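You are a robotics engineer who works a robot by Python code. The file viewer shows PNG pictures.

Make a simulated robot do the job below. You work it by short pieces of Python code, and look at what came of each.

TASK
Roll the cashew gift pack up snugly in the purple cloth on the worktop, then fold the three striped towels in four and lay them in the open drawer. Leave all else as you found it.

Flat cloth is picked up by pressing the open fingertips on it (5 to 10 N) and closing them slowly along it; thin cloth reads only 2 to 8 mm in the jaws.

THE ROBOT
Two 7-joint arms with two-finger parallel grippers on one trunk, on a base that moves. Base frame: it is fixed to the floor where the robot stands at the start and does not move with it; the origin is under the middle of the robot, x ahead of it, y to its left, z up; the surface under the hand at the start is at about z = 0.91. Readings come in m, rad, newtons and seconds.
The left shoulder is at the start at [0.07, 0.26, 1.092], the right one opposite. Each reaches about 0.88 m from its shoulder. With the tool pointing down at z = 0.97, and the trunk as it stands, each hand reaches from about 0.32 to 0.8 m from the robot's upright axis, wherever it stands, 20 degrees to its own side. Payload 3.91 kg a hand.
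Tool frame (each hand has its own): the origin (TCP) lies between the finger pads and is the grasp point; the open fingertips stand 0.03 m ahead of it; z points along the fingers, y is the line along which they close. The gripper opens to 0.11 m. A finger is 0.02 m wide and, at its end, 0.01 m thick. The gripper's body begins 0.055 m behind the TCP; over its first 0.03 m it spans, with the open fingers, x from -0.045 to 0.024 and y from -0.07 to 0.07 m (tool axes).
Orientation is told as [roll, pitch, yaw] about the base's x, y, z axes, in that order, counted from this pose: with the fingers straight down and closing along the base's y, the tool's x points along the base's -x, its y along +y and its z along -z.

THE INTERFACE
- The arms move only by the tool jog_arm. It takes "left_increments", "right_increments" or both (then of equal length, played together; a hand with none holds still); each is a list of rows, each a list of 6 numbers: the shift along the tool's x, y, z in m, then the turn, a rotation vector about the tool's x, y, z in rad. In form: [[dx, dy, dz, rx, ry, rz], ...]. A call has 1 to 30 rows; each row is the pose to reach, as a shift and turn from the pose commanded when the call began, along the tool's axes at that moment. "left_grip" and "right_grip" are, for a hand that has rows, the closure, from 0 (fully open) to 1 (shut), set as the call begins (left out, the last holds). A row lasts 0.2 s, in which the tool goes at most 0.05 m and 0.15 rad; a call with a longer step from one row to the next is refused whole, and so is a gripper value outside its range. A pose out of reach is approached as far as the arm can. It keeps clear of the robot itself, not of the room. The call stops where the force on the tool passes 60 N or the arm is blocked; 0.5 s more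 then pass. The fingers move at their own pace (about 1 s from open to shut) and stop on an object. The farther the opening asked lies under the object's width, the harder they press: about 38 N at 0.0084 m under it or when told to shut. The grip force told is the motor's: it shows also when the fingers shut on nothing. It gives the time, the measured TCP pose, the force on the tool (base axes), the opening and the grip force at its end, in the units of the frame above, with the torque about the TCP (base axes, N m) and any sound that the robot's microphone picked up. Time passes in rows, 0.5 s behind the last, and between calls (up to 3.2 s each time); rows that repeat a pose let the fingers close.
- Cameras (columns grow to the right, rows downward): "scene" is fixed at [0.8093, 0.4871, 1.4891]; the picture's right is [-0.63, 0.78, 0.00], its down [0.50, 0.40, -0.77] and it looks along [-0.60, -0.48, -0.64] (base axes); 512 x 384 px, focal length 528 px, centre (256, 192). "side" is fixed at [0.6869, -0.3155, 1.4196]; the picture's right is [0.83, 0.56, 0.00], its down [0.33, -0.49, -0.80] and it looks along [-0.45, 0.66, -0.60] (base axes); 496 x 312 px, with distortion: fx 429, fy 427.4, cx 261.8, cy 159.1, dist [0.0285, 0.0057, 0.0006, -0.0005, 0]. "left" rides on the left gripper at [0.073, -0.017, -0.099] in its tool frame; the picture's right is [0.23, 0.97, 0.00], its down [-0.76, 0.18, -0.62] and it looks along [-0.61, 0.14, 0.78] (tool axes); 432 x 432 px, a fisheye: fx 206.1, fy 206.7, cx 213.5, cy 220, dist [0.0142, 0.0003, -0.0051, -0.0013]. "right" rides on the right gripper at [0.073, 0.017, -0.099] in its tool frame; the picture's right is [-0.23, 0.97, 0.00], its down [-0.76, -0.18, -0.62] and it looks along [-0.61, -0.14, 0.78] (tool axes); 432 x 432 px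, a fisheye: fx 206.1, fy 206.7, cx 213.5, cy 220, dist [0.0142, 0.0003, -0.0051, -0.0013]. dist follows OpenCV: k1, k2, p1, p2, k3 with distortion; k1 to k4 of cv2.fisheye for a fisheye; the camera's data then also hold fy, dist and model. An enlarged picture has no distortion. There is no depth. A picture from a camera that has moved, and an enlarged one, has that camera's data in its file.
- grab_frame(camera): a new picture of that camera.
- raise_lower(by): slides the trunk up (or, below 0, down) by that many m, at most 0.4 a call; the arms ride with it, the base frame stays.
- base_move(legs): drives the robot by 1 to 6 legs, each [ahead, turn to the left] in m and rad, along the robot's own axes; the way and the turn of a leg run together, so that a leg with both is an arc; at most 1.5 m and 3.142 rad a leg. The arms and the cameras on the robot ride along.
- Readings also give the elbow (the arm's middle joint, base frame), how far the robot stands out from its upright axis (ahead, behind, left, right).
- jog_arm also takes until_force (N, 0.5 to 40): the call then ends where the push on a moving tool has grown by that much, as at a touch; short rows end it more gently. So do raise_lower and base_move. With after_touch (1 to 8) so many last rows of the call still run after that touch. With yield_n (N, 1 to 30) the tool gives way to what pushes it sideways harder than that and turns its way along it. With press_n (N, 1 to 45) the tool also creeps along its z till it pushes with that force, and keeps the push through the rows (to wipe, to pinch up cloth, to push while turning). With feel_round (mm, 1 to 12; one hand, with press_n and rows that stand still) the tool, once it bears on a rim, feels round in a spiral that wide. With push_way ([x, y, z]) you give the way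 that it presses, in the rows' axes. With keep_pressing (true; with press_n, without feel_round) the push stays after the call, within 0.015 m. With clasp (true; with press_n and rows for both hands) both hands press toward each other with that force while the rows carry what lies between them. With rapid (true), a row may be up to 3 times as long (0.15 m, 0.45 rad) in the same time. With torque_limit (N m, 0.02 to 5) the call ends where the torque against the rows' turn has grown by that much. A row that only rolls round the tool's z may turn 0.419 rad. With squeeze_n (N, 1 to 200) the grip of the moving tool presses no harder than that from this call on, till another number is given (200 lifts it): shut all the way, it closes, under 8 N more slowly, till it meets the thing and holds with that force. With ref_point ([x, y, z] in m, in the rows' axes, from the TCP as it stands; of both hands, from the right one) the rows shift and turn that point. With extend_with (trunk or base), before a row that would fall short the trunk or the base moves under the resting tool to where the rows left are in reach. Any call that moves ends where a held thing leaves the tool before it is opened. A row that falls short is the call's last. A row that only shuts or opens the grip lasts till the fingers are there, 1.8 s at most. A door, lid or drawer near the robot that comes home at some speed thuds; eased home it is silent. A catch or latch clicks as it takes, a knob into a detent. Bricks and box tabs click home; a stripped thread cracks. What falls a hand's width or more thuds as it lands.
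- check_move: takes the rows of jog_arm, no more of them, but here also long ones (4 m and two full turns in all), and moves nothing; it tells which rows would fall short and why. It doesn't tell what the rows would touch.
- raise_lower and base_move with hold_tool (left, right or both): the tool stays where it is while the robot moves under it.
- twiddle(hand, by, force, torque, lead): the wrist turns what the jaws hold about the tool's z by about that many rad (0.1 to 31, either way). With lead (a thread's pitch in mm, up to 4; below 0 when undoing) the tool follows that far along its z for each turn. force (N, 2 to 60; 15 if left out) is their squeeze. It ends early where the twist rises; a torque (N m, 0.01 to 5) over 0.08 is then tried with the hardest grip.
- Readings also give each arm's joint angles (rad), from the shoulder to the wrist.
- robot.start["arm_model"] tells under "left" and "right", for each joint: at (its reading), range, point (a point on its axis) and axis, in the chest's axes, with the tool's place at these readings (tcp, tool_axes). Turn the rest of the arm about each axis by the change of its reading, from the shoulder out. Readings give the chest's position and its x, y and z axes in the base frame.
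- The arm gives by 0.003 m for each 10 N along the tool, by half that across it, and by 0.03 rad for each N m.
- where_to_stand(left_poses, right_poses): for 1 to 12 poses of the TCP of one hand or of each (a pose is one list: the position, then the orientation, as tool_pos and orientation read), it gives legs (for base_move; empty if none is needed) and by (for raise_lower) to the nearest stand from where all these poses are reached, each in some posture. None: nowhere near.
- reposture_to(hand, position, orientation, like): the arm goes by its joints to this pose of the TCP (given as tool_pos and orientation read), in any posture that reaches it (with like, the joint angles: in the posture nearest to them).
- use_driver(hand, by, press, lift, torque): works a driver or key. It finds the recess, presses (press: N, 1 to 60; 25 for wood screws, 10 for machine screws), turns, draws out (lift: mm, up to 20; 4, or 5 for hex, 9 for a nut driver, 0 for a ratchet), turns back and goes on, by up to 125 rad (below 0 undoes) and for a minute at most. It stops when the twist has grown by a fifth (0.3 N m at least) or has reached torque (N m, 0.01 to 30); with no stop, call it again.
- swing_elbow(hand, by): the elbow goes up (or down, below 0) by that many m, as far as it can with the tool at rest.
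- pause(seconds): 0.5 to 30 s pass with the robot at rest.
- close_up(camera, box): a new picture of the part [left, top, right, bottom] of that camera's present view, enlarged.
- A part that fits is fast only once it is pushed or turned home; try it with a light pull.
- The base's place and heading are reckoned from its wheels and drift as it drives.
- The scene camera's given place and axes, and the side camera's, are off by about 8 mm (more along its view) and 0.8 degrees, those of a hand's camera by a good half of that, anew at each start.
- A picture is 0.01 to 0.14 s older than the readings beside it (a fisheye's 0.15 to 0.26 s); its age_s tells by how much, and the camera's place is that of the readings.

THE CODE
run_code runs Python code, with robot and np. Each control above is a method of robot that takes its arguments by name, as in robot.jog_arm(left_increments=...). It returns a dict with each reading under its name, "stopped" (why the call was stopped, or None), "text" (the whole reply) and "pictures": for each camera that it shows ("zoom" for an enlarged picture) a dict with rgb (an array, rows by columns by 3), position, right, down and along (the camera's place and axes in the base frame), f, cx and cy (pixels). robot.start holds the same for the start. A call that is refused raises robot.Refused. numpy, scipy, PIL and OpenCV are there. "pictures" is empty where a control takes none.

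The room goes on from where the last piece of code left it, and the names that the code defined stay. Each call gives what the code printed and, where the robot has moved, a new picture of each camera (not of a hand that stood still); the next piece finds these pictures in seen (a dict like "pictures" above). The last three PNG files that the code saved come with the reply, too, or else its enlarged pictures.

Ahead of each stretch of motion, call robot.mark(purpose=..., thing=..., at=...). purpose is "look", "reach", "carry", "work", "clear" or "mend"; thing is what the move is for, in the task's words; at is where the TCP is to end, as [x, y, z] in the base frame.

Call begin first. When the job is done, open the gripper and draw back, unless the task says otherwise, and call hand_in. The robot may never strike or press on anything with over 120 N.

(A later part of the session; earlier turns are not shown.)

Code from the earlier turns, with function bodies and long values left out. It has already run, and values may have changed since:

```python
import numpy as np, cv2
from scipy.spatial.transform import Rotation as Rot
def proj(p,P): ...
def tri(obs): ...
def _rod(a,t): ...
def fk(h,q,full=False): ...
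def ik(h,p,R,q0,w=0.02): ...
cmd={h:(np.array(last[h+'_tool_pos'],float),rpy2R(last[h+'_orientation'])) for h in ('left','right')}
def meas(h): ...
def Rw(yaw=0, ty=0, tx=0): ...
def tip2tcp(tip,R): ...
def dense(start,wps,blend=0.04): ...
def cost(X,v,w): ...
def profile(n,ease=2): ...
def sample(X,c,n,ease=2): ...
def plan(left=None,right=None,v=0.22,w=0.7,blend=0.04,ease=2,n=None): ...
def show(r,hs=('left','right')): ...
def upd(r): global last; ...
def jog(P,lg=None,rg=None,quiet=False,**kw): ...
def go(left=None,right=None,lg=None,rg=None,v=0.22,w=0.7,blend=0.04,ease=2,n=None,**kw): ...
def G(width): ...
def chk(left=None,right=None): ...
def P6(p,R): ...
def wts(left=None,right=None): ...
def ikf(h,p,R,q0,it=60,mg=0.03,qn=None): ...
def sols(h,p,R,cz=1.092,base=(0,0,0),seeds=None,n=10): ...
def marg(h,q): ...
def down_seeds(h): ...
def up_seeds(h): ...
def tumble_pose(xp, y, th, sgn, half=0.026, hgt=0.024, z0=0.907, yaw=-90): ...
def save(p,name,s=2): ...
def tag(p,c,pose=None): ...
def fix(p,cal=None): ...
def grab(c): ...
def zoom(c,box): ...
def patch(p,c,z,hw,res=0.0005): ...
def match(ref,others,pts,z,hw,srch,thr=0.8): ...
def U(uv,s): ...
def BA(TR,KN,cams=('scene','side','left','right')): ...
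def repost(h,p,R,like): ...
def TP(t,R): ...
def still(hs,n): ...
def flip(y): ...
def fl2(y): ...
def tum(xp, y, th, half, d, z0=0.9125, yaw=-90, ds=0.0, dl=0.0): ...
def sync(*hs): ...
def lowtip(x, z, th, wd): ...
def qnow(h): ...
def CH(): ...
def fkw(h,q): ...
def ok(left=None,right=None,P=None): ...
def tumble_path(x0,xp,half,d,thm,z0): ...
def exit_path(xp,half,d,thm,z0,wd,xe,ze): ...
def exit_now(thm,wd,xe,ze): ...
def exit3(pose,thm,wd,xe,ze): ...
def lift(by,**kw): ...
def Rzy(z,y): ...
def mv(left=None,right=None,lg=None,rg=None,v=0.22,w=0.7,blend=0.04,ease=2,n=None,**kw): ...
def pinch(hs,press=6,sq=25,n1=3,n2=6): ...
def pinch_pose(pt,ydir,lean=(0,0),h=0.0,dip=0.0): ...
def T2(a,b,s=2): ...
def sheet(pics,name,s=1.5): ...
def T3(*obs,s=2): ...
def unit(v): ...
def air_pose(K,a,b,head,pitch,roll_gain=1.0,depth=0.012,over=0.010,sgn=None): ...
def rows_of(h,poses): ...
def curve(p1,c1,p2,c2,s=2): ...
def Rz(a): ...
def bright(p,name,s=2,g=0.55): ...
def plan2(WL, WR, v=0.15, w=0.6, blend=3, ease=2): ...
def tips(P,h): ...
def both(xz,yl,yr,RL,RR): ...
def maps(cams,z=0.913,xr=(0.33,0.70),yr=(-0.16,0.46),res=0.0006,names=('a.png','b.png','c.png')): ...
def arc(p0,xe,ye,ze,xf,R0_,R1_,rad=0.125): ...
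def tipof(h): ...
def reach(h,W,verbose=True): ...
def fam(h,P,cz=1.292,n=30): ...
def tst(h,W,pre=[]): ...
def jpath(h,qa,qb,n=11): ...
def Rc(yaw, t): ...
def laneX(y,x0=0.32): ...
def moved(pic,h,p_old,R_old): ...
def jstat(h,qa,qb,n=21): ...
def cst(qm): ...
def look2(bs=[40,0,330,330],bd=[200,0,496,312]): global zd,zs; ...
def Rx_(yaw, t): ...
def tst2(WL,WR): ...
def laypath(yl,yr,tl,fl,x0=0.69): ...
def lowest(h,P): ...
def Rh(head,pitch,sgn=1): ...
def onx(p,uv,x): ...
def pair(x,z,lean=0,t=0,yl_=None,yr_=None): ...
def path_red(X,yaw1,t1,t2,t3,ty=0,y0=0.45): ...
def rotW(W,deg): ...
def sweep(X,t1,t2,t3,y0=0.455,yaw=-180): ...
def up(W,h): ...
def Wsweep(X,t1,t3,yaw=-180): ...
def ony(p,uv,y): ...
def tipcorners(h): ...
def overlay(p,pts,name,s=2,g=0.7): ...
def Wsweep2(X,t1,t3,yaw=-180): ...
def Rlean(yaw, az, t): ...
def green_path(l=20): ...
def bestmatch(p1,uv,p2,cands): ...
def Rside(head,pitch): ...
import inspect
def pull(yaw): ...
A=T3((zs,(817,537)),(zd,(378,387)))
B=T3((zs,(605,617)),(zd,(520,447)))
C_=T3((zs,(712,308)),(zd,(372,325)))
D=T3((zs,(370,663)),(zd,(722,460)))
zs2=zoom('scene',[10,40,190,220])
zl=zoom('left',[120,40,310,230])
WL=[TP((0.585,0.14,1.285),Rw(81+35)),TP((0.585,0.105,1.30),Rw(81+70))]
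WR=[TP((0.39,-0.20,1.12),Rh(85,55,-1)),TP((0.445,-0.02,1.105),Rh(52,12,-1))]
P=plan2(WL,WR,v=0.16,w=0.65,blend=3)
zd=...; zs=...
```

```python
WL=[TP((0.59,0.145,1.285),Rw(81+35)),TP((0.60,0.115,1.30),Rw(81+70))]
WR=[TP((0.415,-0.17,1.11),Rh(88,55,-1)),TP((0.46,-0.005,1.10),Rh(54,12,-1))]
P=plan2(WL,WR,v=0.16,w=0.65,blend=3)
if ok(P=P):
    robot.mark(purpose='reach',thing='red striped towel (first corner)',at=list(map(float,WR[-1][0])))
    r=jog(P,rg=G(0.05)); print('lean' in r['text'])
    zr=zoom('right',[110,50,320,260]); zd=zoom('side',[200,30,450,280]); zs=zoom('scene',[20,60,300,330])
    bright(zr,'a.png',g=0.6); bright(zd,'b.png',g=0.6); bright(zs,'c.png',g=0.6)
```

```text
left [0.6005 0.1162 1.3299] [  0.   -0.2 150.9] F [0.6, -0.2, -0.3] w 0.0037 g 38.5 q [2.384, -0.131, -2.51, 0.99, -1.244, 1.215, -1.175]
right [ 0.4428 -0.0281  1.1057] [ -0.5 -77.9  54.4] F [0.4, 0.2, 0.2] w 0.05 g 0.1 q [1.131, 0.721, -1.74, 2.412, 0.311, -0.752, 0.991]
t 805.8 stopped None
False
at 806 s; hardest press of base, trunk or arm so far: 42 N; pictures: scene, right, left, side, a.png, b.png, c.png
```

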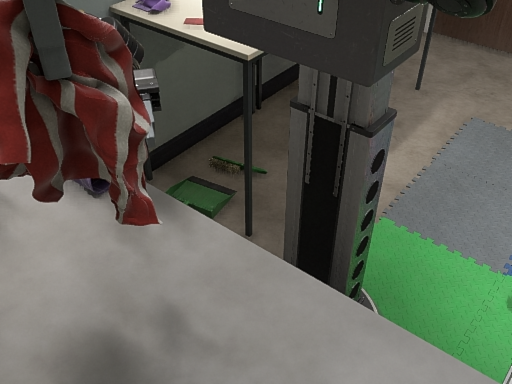

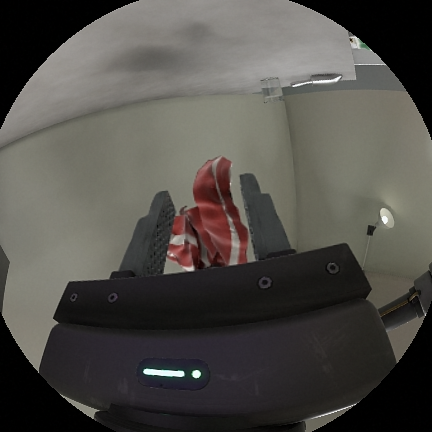

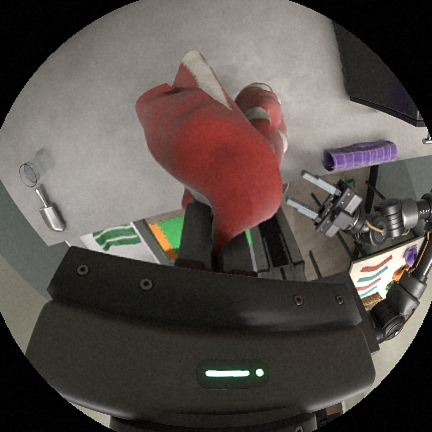

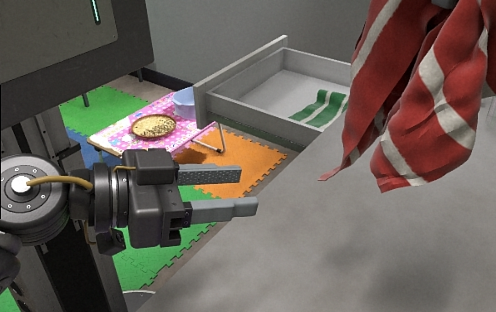

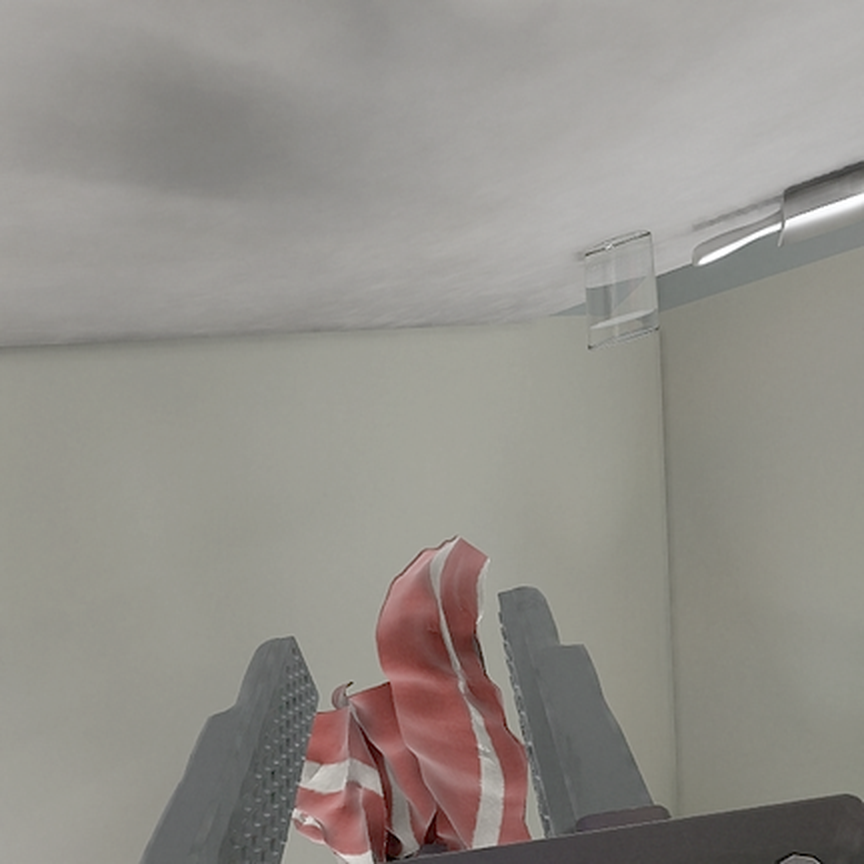

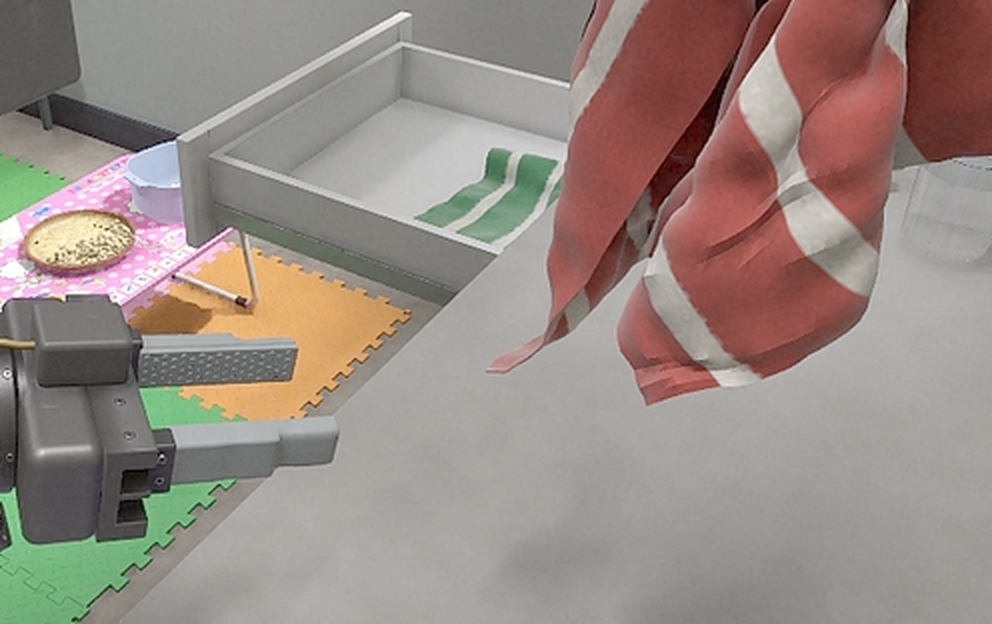

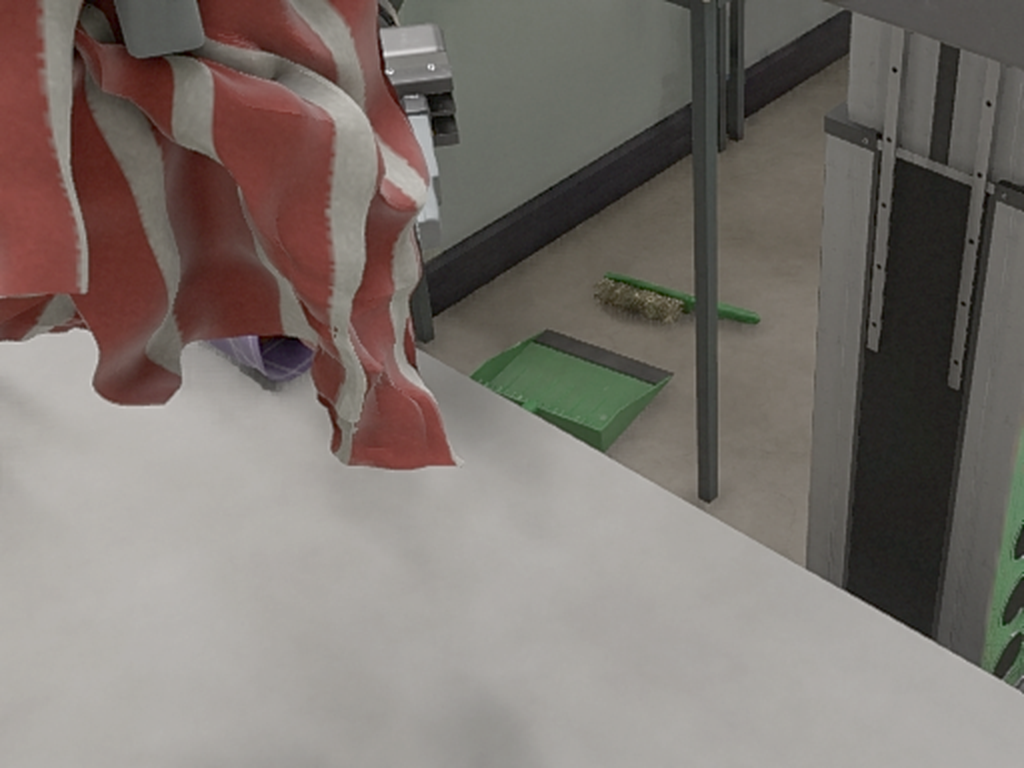

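```python
zr=zoom('right',[170,140,260,230]); zd=zoom('side',[290,110,400,210]); zs=zoom('scene',[90,150,190,240])
bright(zr,'a.png',g=0.6); bright(zd,'b.png',g=0.6); bright(zs,'c.png',g=0.6)
M_=Rot.from_euler('z',70,degrees=True)
for Q in (A,B,C_,D):
    q=M_.apply(Q-[0.586,0.173,1.26])+[0.60,0.115,1.30]; print(q,proj(zr,q)*2,proj(zd,q)*2,proj(zs,q)*2)
```

```text
[0.5101 0.0806 1.0885] [451.0173 172.5262] [348.7511 398.902 ] [545.8388 397.4685]
[0.5421 0.1219 1.0961] [460.1802 171.6602] [588.1944 322.0277] [569.0665 600.9584]
[0.5399 0.0695 1.1323] [305.7686 532.6579] [487.628  298.7512] [277.1788 226.197 ]
[0.5707 0.1682 1.123 ] [519.8448 269.246 ] [831.7023 153.1173] [625.2854 728.3601]
at 807 s; hardest press of base, trunk or arm so far: 42 N; pictures: a.png, b.png, c.png
```

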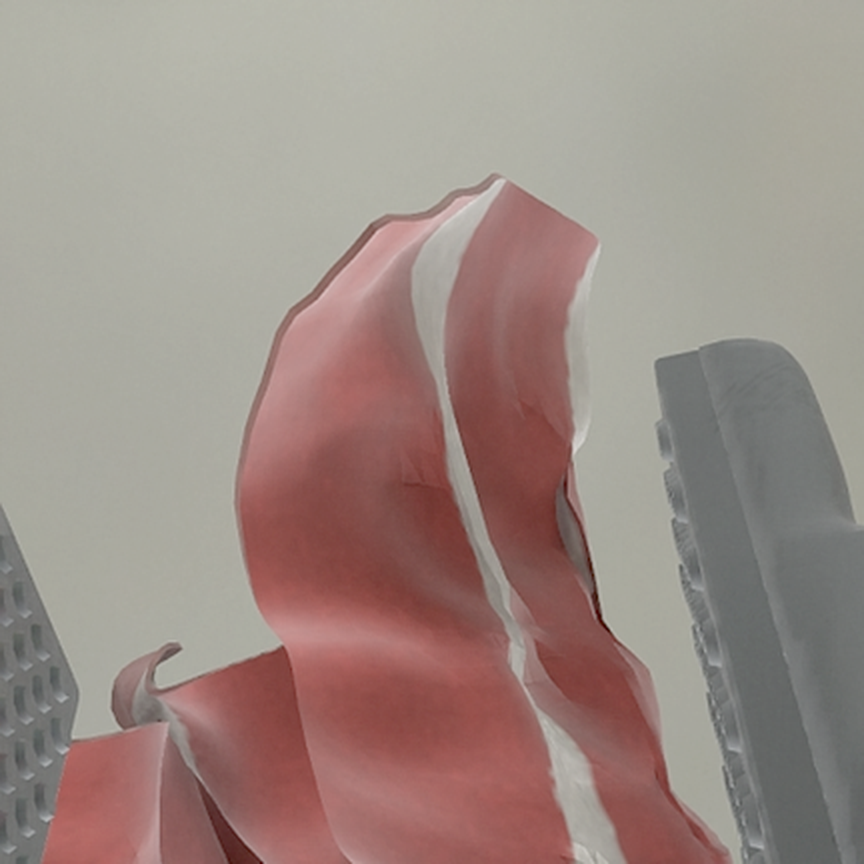

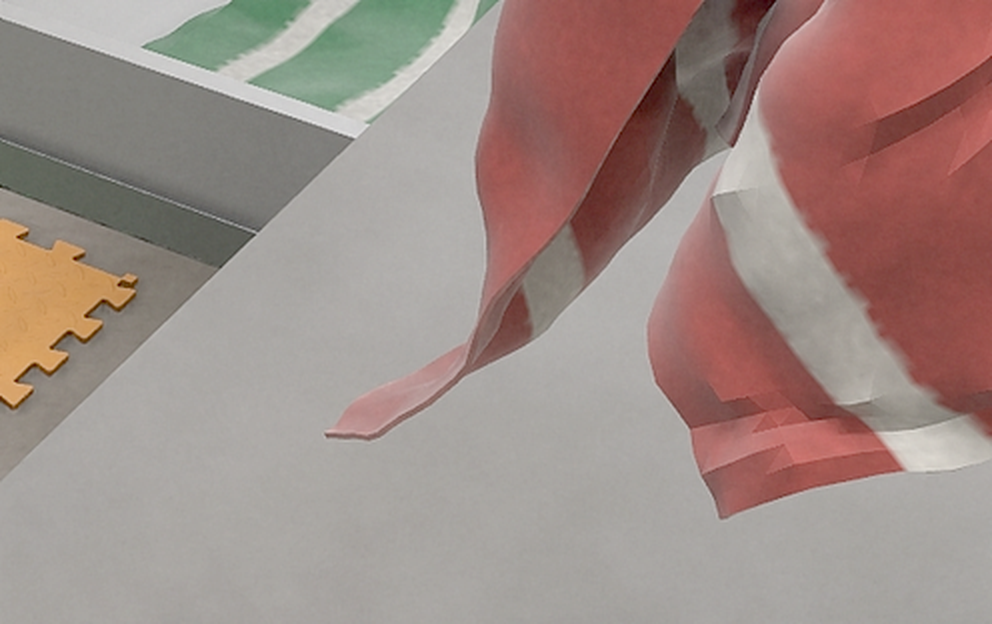

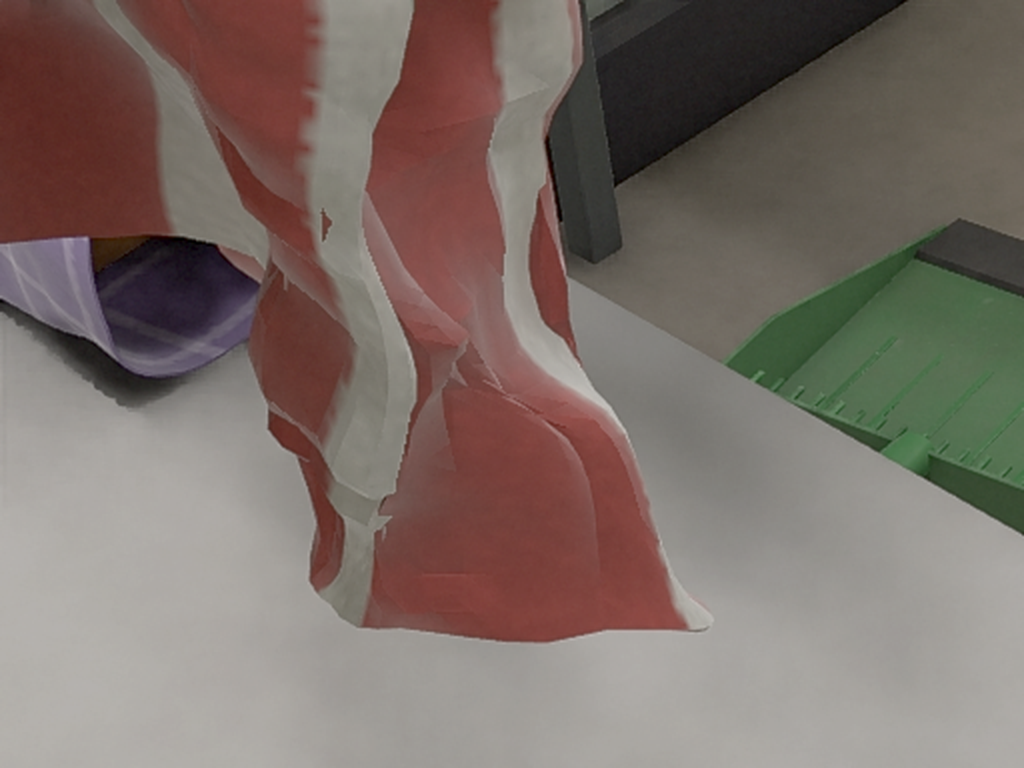

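```python
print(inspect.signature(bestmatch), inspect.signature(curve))
def epi(p1,uv1,p2,poly):
    best=None; out=[]
    pts=np.concatenate([np.linspace(a,b,40) for a,b in zip(poly[:-1],poly[1:])])
    es=[]
    for q in pts:
        X_,e=tri([(p1,U(uv1,2)),(p2,U(q,2))]); es.append((e.max(),q,X_))
    e=np.array([x[0] for x in es])
    for i in range(len(e)):
        if e[i]<0.004 and (i==0 or e[i]<=e[i-1]) and (i==len(e)-1 or e[i]<e[i+1]): out.append((round(e[i],4),es[i][1].round(),es[i][2].round(4)))
    if not out: i=e.argmin(); out=[('far',round(e[i],4),es[i][1].round(),es[i][2].round(4))]
    return out
poly=np.array([(600,243),(497,175),(450,195),(420,215),(375,222),(330,275),(288,320),(255,410),(238,490),(250,590),(287,648),(300,760),(335,860)],float)
for uv in [(325,434),(375,438),(420,410),(465,370),(490,320),(520,280),(570,220),(352,402),(460,345)]: print(uv,epi(zd,uv,zr,poly))
print(T3((zr,(500,178)),(zs,(705,625))), T3((zr,(598,245)),(zs,(355,625))))
```

```text
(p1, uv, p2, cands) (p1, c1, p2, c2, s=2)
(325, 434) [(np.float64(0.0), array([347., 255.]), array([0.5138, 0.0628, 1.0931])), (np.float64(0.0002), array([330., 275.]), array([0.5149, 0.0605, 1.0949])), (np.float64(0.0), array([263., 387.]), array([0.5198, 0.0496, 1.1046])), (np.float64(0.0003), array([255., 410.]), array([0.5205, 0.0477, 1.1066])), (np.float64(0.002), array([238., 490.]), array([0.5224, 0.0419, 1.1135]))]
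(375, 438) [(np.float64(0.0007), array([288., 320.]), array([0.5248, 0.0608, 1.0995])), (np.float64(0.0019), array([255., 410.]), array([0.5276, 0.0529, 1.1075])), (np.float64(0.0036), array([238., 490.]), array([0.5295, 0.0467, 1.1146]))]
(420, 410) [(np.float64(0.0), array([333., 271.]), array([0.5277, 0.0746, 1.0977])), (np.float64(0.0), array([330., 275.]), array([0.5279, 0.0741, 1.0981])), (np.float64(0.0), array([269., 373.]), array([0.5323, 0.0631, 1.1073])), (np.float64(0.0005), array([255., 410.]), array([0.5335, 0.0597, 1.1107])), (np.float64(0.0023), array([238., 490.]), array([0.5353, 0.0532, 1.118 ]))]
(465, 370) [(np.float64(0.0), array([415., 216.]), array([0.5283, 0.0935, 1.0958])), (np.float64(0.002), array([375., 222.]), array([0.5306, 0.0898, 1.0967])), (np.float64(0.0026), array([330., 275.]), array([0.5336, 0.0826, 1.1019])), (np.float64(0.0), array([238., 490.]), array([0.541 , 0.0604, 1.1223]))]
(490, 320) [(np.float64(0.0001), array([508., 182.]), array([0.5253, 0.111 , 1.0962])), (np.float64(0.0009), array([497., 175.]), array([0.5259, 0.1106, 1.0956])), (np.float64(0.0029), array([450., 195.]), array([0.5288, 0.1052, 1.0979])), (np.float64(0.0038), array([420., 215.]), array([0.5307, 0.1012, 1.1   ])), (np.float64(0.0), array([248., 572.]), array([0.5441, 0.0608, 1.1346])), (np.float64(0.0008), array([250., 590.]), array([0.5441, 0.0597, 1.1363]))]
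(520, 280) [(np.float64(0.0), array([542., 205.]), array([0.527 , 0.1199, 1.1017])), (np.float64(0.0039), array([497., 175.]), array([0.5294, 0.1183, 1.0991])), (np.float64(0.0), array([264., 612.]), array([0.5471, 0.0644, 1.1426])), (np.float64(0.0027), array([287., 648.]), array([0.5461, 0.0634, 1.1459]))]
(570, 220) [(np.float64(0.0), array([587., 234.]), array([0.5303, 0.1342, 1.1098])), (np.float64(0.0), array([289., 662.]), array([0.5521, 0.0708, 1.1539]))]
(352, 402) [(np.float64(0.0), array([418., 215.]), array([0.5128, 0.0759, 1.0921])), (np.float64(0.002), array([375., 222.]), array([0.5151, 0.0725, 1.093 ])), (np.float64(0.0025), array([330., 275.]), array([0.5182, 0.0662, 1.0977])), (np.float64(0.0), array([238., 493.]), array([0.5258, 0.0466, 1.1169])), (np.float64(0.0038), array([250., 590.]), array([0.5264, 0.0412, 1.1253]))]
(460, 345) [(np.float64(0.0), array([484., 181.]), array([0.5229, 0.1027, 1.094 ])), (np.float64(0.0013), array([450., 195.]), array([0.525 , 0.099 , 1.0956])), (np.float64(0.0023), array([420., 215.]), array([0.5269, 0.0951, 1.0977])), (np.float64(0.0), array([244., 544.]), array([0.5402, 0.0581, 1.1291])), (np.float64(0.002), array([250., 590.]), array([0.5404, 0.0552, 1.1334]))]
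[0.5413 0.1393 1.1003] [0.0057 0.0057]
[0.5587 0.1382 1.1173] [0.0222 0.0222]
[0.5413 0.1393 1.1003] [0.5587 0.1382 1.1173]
at 807 s; hardest press of base, trunk or arm so far: 42 N; pictures: none, as the robot has not moved
```

```python
def Rhr(head,pitch,roll):
    R_=Rh(head,pitch,-1); return Rot.from_rotvec(R_[:,2]*np.radians(roll)).as_matrix()@R_
Rg=Rhr(60,6,38); print(Rg.round(2))
Kc=np.array([0.512,0.067,1.092]); tip=Kc+0.026*Rg[:,2]-0.015*Rg[:,0]; print(tip)
W=[TP(tip-0.055*Rg[:,2],Rhr(59,7,36)),TP(tip,Rg)]
robot.mark(purpose='reach',thing='red striped towel (first corner)',at=list(map(float,W[-1][0])))
r=mv(right=W,v=0.08,w=0.6,blend=0.015); print('lean' in r['text'])
zr=zoom('right',[150,130,290,270]); zd=zoom('side',[270,110,400,220]); bright(zr,'a.png',g=0.55); bright(zd,'b.png',g=0.7)
```

```text
[[-0.57 -0.65  0.5 ]
 [ 0.24  0.45  0.86]
 [-0.78  0.61 -0.1 ]]
[0.5335 0.0858 1.101 ]
right [0.519  0.061  1.1042] [ 79.9 -51.7 -22. ] F [0.5, 0.2, 0.5] w 0.05 g 0.1 q [1.21, 0.485, -1.728, 2.025, 0.262, -0.487, 1.803]
t 809.3 stopped None
False
at 810 s; hardest press of base, trunk or arm so far: 42 N; pictures: scene, right, side, a.png, b.png
```

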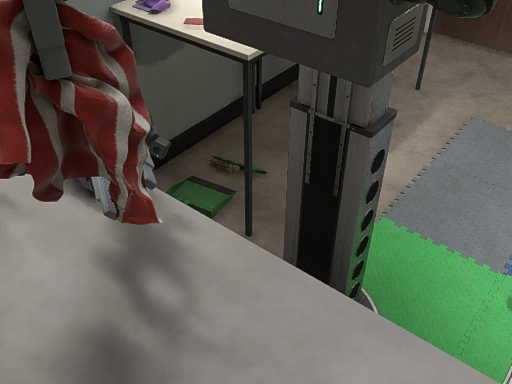

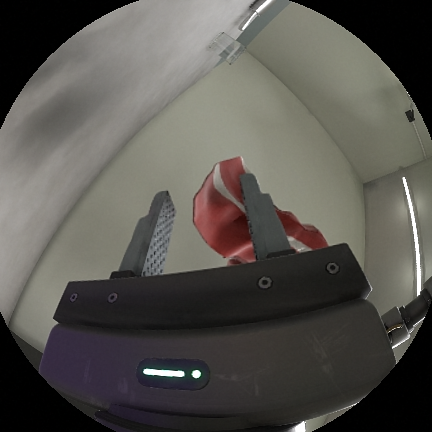

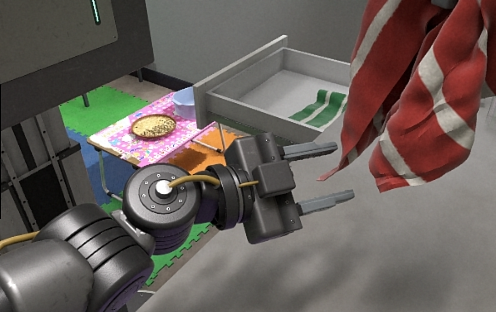

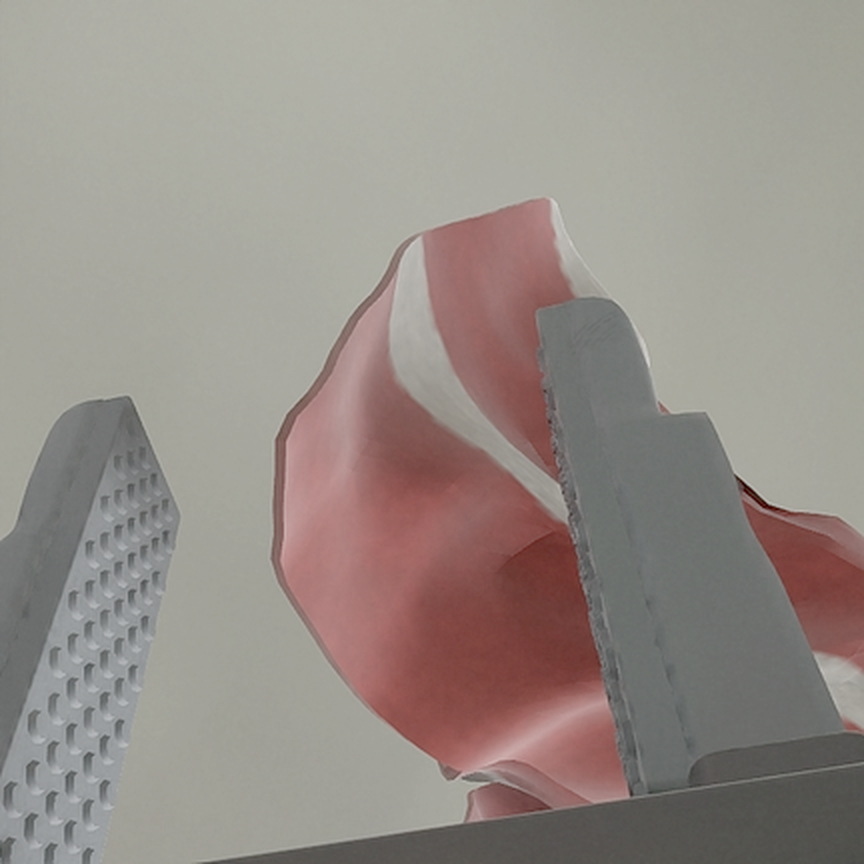

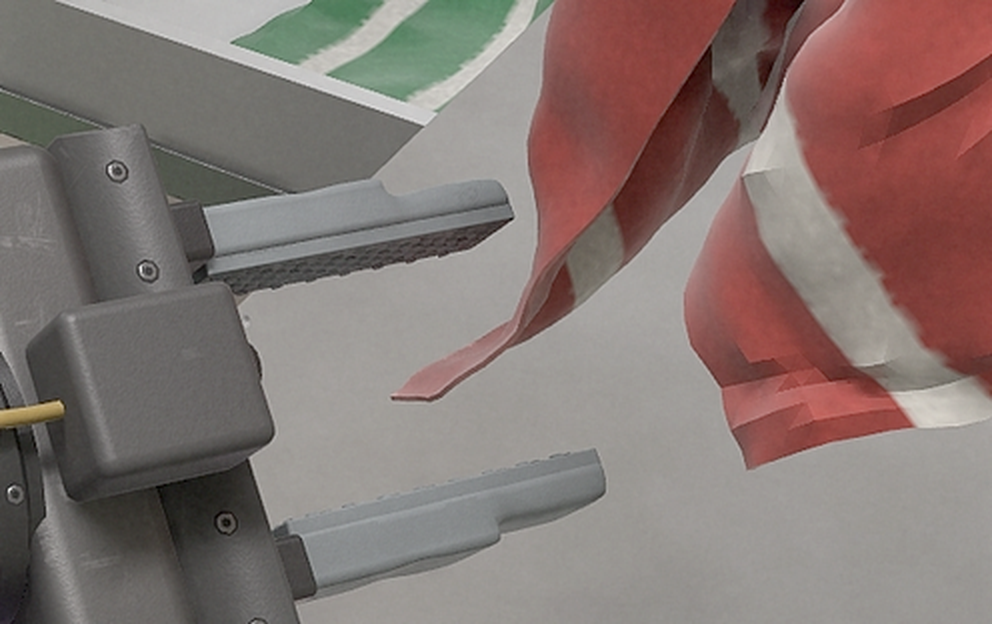

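```python
p,R=meas('right'); tipp=p+0.03*R[:,2]
for a_,b_ in (((280,438),(391,398)),((273,562),(391,398)),((273,562),(432,400)),((280,438),(432,400)),((330,360),(412,374))):
    X_=T3((zr,a_),(zd,b_)); print('   tool',(R.T@(X_-tipp)).round(4))
poly=np.array([(412,238),(370,292),(330,360),(280,438),(273,562),(350,680),(450,770)],float)
for uv in [(391,398),(432,400),(505,350),(530,310),(570,250)]:
    print(uv,[(o[-2],(R.T@(o[-1]-tipp)).round(4)) for o in epi(zd,uv,zr,poly)])
```

```text
[0.5112 0.0653 1.0902] [0.0007 0.0007]
   tool [ 0.0165 -0.0015 -0.0286]
[0.5155 0.0563 1.0973] [0. 0.]
   tool [ 0.0063 -0.004  -0.0351]
[0.5231 0.0597 1.0988] [0.0006 0.0006]
   tool [ 0.0016 -0.0066 -0.0285]
[0.5187 0.0695 1.0912] [0.0014 0.0014]
   tool [ 0.0124 -0.0039 -0.0214]
[0.5105 0.0758 1.0902] [0.0011 0.0011]
   tool [ 0.0193  0.0037 -0.0199]
(391, 398) [(array([273., 562.]), array([ 0.0063, -0.0041, -0.035 ])), (array([350., 680.]), array([-0.0049, -0.0024, -0.0413]))]
(432, 400) [(array([273., 562.]), array([ 0.0016, -0.0066, -0.0285]))]
(505, 350) [(array([330., 360.]), array([ 0.0098,  0.0017, -0.0017])), (array([280., 438.]), array([ 0.0032, -0.0028, -0.0071])), (array([342., 668.]), array([-0.0207, -0.0043, -0.0227])), (array([350., 680.]), array([-0.022 , -0.0041, -0.0236]))]
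(530, 310) [(array([389., 267.]), array([0.0142, 0.0101, 0.011 ])), (array([370., 292.]), array([0.012 , 0.0084, 0.0092])), (array([330., 360.]), array([0.0059, 0.0045, 0.0043])), (array([401., 726.]), array([-0.0328,  0.0004, -0.0223]))]
(570, 250) [(array([450., 770.]), array([-0.0467,  0.0058, -0.0189]))]
at 810 s; hardest press of base, trunk or arm so far: 42 N; pictures: none, as the robot has not moved
```

```python
robot.mark(purpose='reach',thing='red striped towel (first corner)',at=list(map(float,cmd['right'][0])))
r=jog(still(['right'],4),rg=1.0,squeeze_n=30)
zd=zoom('side',[270,110,400,220]); bright(zd,'b.png',g=0.7)
WL=[TP((0.59,0.16,1.23),Rw(165)),TP((0.58,0.19,1.13),Rw(180))]
WR=[TP((0.53,0.045,1.13),Rhr(68,28,22)),TP((0.53,0.02,1.20),Rhr(78,55,8))]
P=plan2(WL,WR,v=0.12,w=0.6,blend=2)
print([round(float(np.linalg.norm((a[0]+0.03*a[1][:,2])-(b[0]+0.03*b[1][:,2]))),3) for a,b in zip(P['left'],P['right'])], ok(P=P))
```

```text
right [0.5193 0.0607 1.1038] [ 79.9 -51.6 -22. ] F [0.6, 0.1, 0.5] w 0.0019 g 37.8 q [1.208, 0.485, -1.724, 2.023, 0.26, -0.485, 1.803]
t 811.9 stopped None
[0.206, 0.195, 0.181, 0.17, 0.165, 0.158, 0.152, 0.151, 0.159, 0.172, 0.184, 0.191] True
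at 812 s; hardest press of base, trunk or arm so far: 42 N; pictures: scene, right, side, b.png
```

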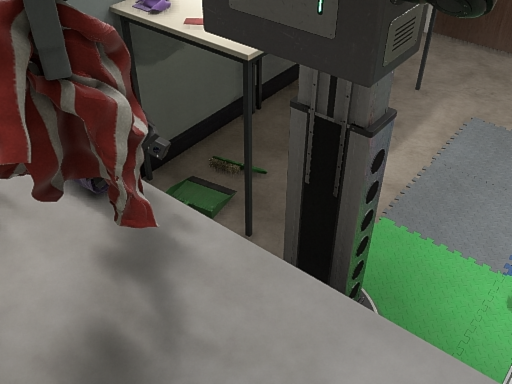

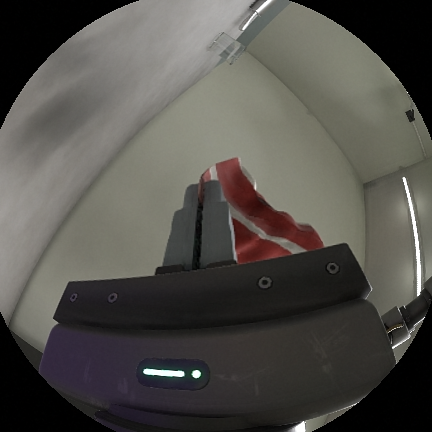

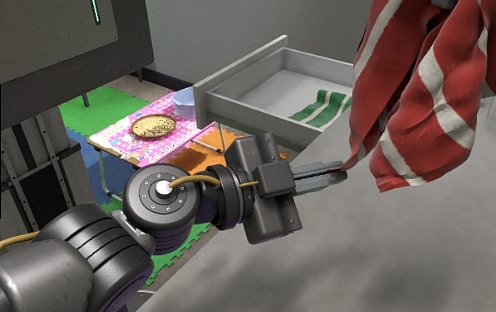

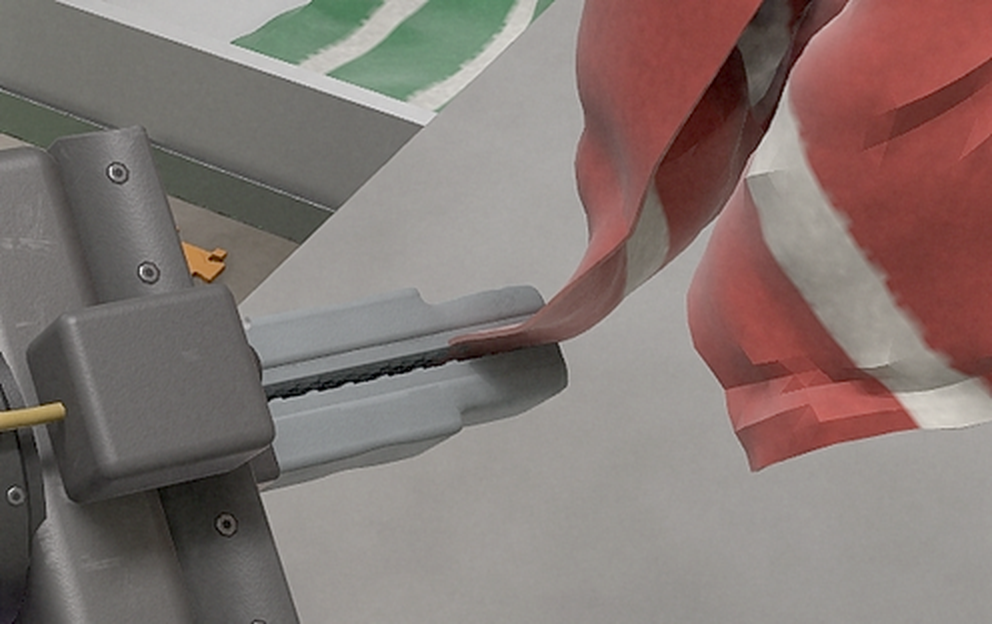

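```python
robot.mark(purpose='work',thing='red striped towel (hang it by one corner)',at=[0.54,0.06,1.47])
r=jog(P); print('lean' in r['text'])
WL=[TP((0.57,0.225,1.15),Rw(-172)),TP((0.51,0.29,1.16),Rh(-115,65,-1)),TP((0.45,0.24,1.11),Rh(-62,15,-1))]
WR=[TP((0.53,0.015,1.24),Rh(80,62,-1)),TP((0.535,0.03,1.36),Rw(72,0,22)),TP((0.54,0.05,1.445),Rw(50,0,24))]
P=plan2(WL,WR,v=0.14,w=0.65,blend=2); P={h:[cmd[h]]*2+P[h] for h in P}
if not r['stopped'] and ok(P=P):
    r=jog(P,lg=G(0.05)); print('lean' in r['text'])
    zl=grab('left'); bright(zl,'c.png',g=0.6); look2([0,0,400,384],[150,0,496,312])
```

```text
left [0.5804 0.1911 1.1598] [   0.    -0.1 -180. ] F [1.0, -0.3, 0.3] w 0.0037 g 37.1 q [2.124, 0.293, -2.147, 1.51, -1.206, 0.552, -0.41]
right [0.5267 0.0047 1.2244] [  5.7 -34.4  68.2] F [0.2, -0.1, 0.3] w 0.0019 g 37.8 q [2.087, 0.356, -1.843, 1.808, -0.73, 0.328, 2.033]
t 814.8 stopped None
False
left [0.4369 0.2658 1.1173] [  0.5 -74.8 -62.5] F [1.7, -0.2, 2.7] w 0.0496 g 0.1 q [1.468, 1.45, -1.899, 2.281, -0.017, 0.201, 1.208]
right [0.5408 0.0393 1.4723] [ 15.9 -18.1  47.7] F [-0.1, 0.0, -0.4] w 0.0019 g 38.1 q [2.52, -0.178, -2.231, 0.782, -1.037, 1.459, 2.021]
t 821.5 stopped None
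False
at 822 s; hardest press of base, trunk or arm so far: 42 N; pictures: scene, right, left, side, c.png, a.png, b.png
```

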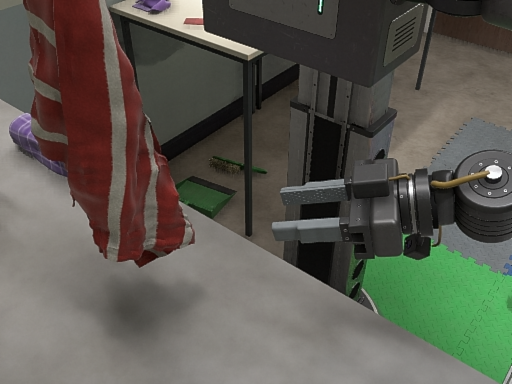

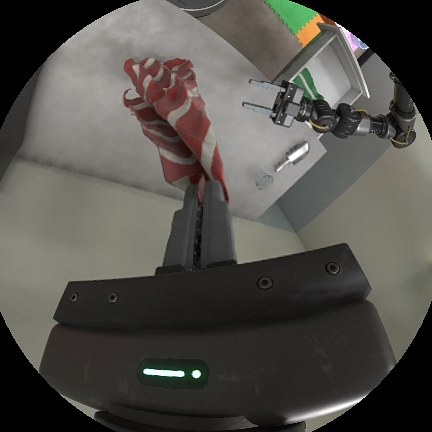

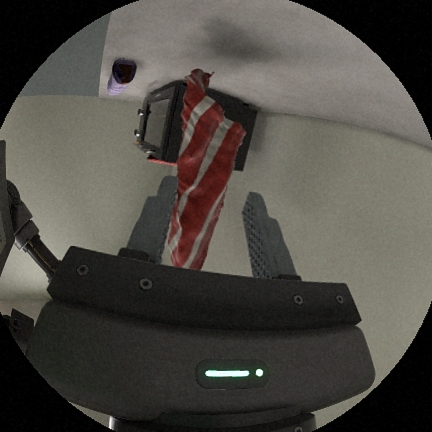

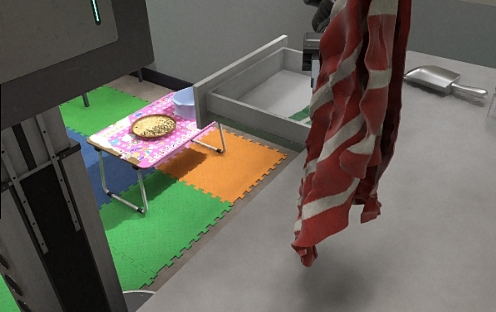

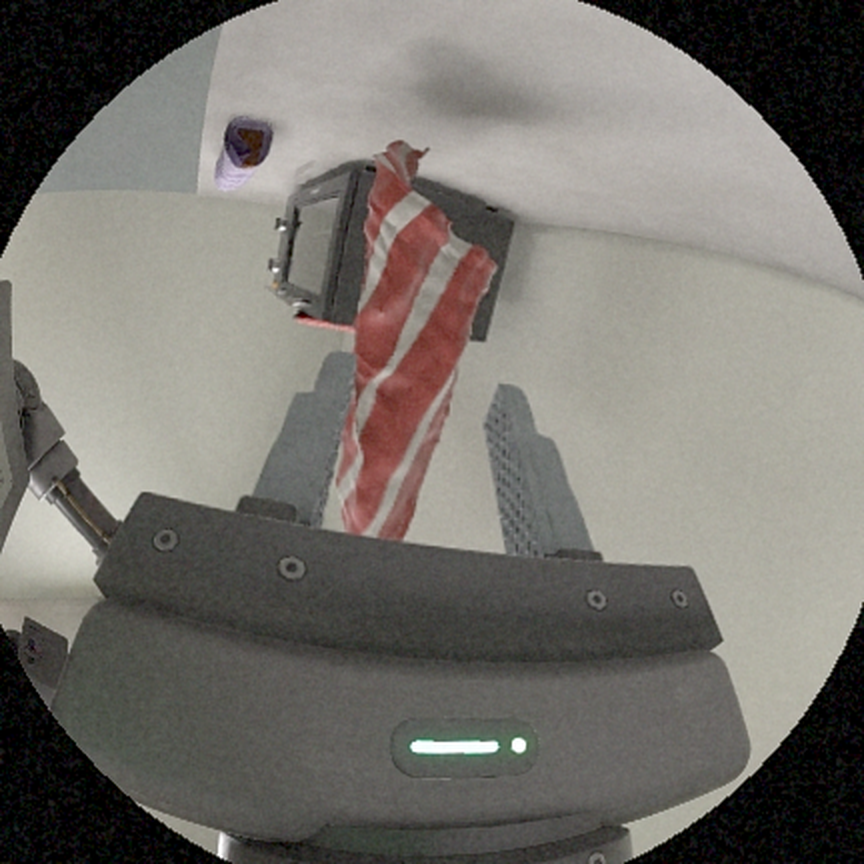

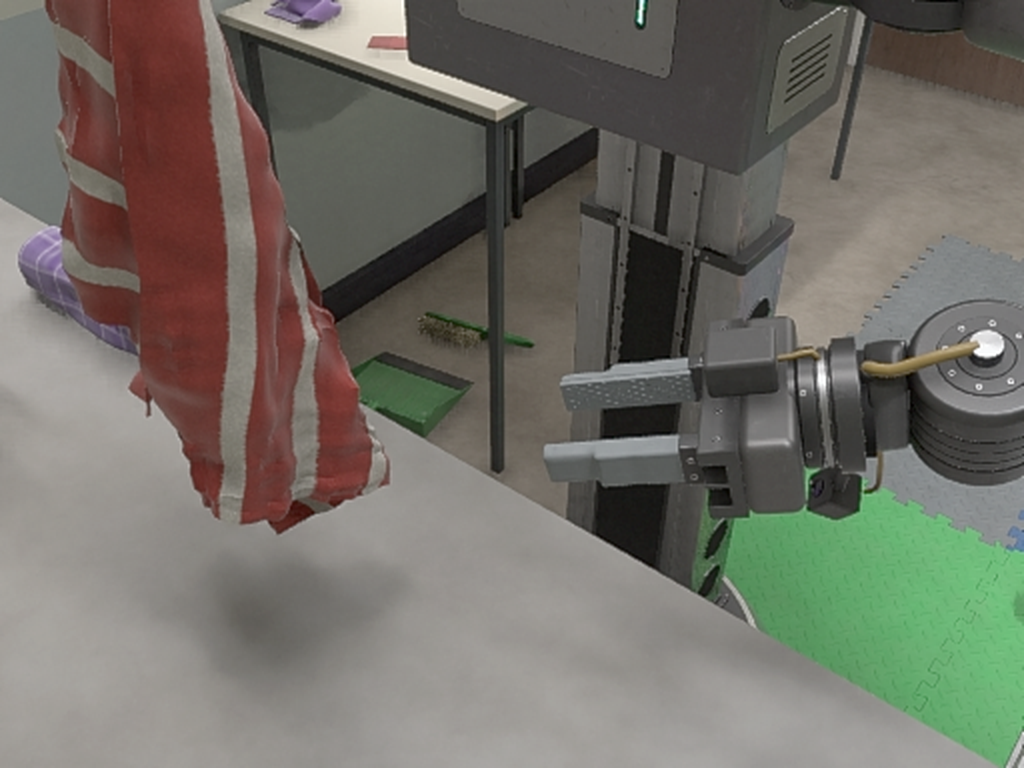

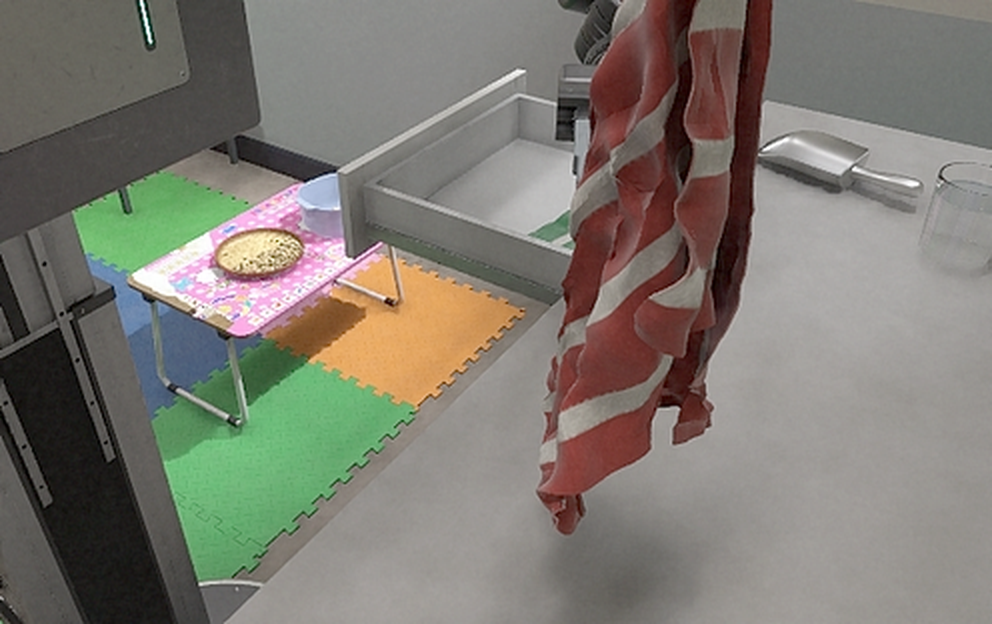

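```python
zs=zoom('scene',[40,130,220,280]); zd=zoom('side',[280,130,420,280]); zr=zoom('right',[110,45,240,175])
bright(zs,'a.png',g=0.55); bright(zd,'b.png',g=0.55); bright(zr,'c.png',g=0.6)
```

```text
at 823 s; hardest press of base, trunk or arm so far: 42 N; pictures: a.png, b.png, c.png
```

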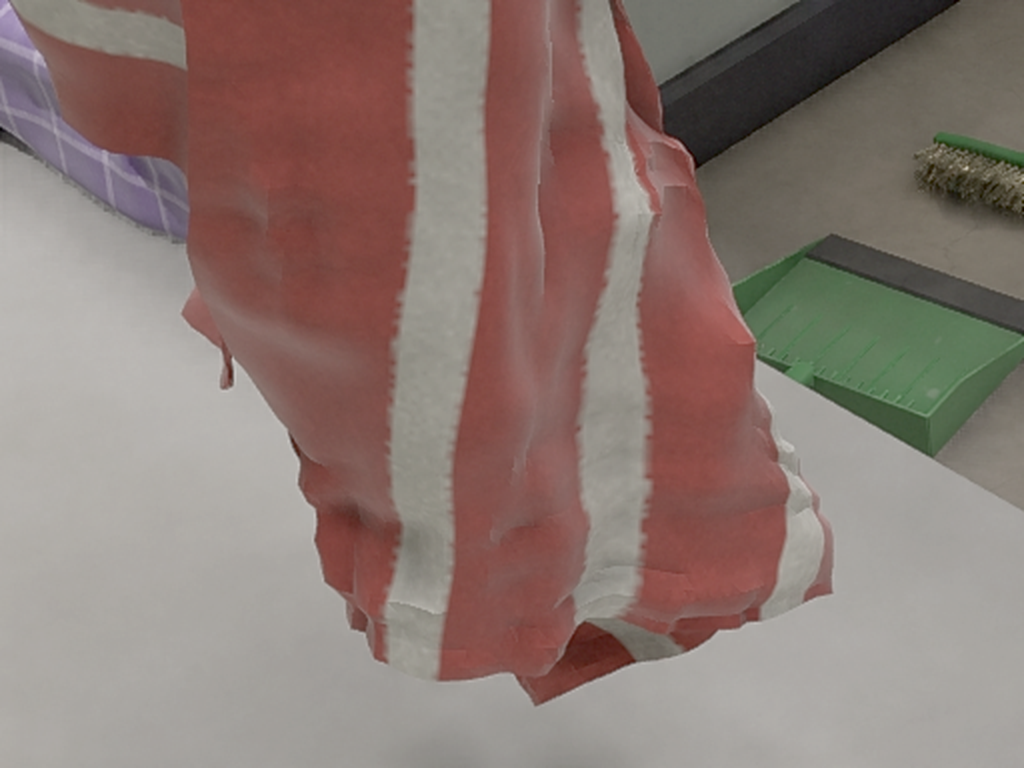

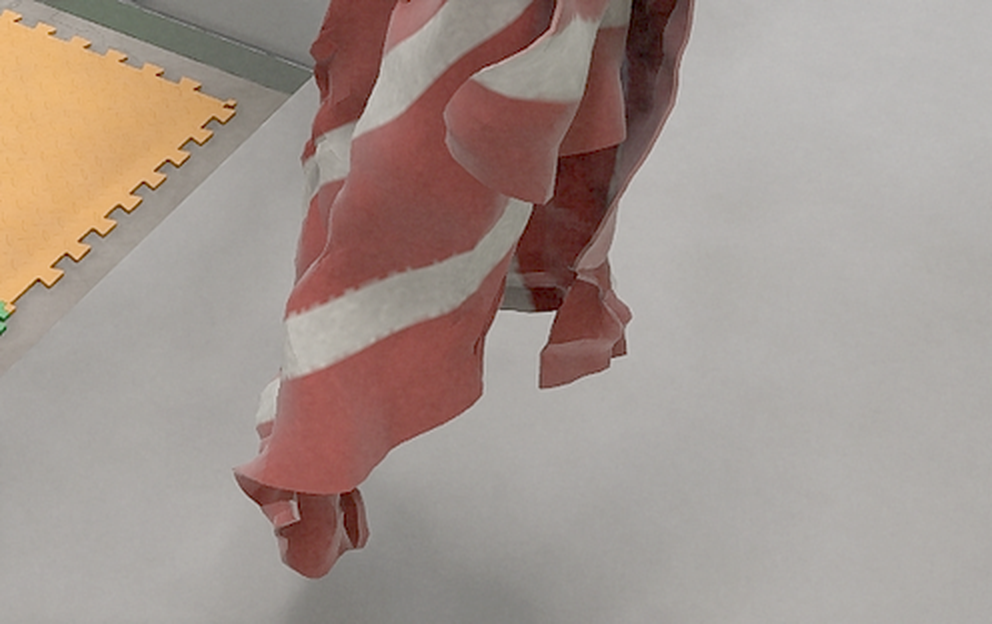

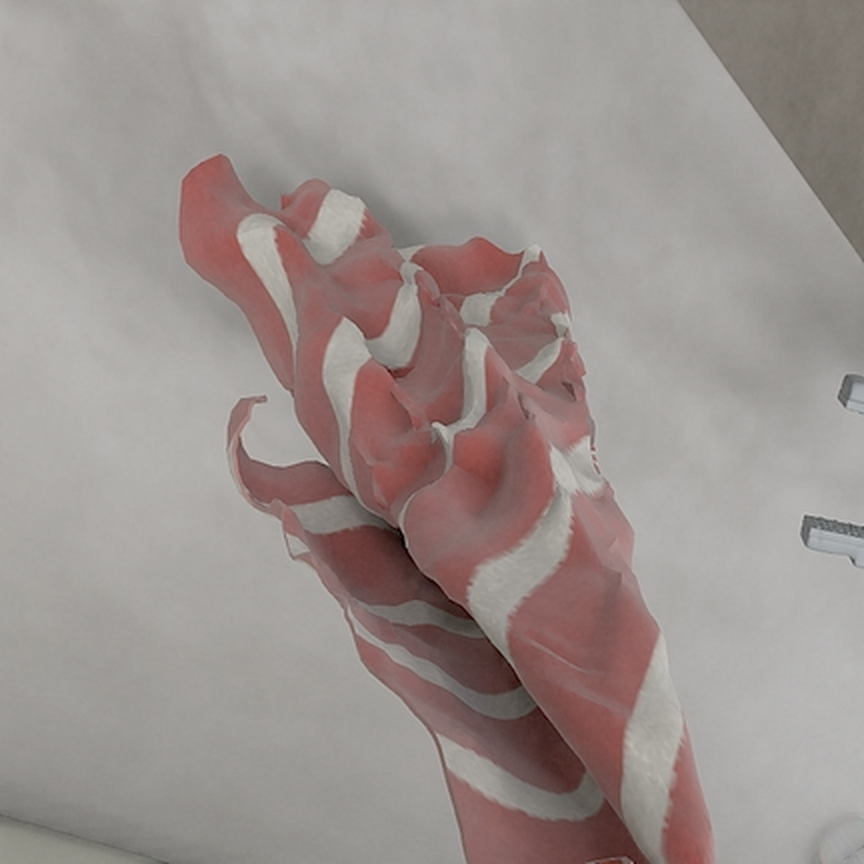

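```python
zl=zoom('left',[170,60,270,160]); bright(zl,'a.png',g=0.55)
print('K cands')
T3((zd,(540,387)),(zs,(352,628))); T3((zd,(627,352)),(zs,(376,657))); T3((zd,(627,352)),(zs,(352,628)));T3((zd,(525,305)),(zs,(415,678))); T3((zd,(580,268)),(zs,(297,450)));T3((zd,(677,95)),(zs,(190,260)))
print('other'); T3((zd,(315,577)),(zs,(535,705))); T3((zd,(552,200)),(zr,(265,400))); T3((zd,(235,468)),(zr,(220,155)))
print(cmd['right'][1].round(2))
```

```text
K cands
[0.5772 0.0714 1.0447] [0.0049 0.0049]
[0.5898 0.0925 1.054 ] [0.0002 0.0002]
[0.5908 0.0864 1.0597] [0.0007 0.0007]
[0.5693 0.0947 1.0471] [0.0141 0.0141]
[0.5797 0.0675 1.0977] [0.0017 0.0017]
[0.5933 0.0697 1.1605] [0.0009 0.0009]
other
[0.5207 0.0467 0.9484] [0.0017 0.0017]
[0.5728 0.016  1.152 ] [0.0101 0.0101]
[ 0.5203 -0.0151  1.0569] [0.0004 0.0004]
[[-0.64 -0.77  0.  ]
 [-0.7   0.59  0.41]
 [-0.31  0.26 -0.91]]
at 823 s; hardest press of base, trunk or arm so far: 42 N; pictures: a.png
```

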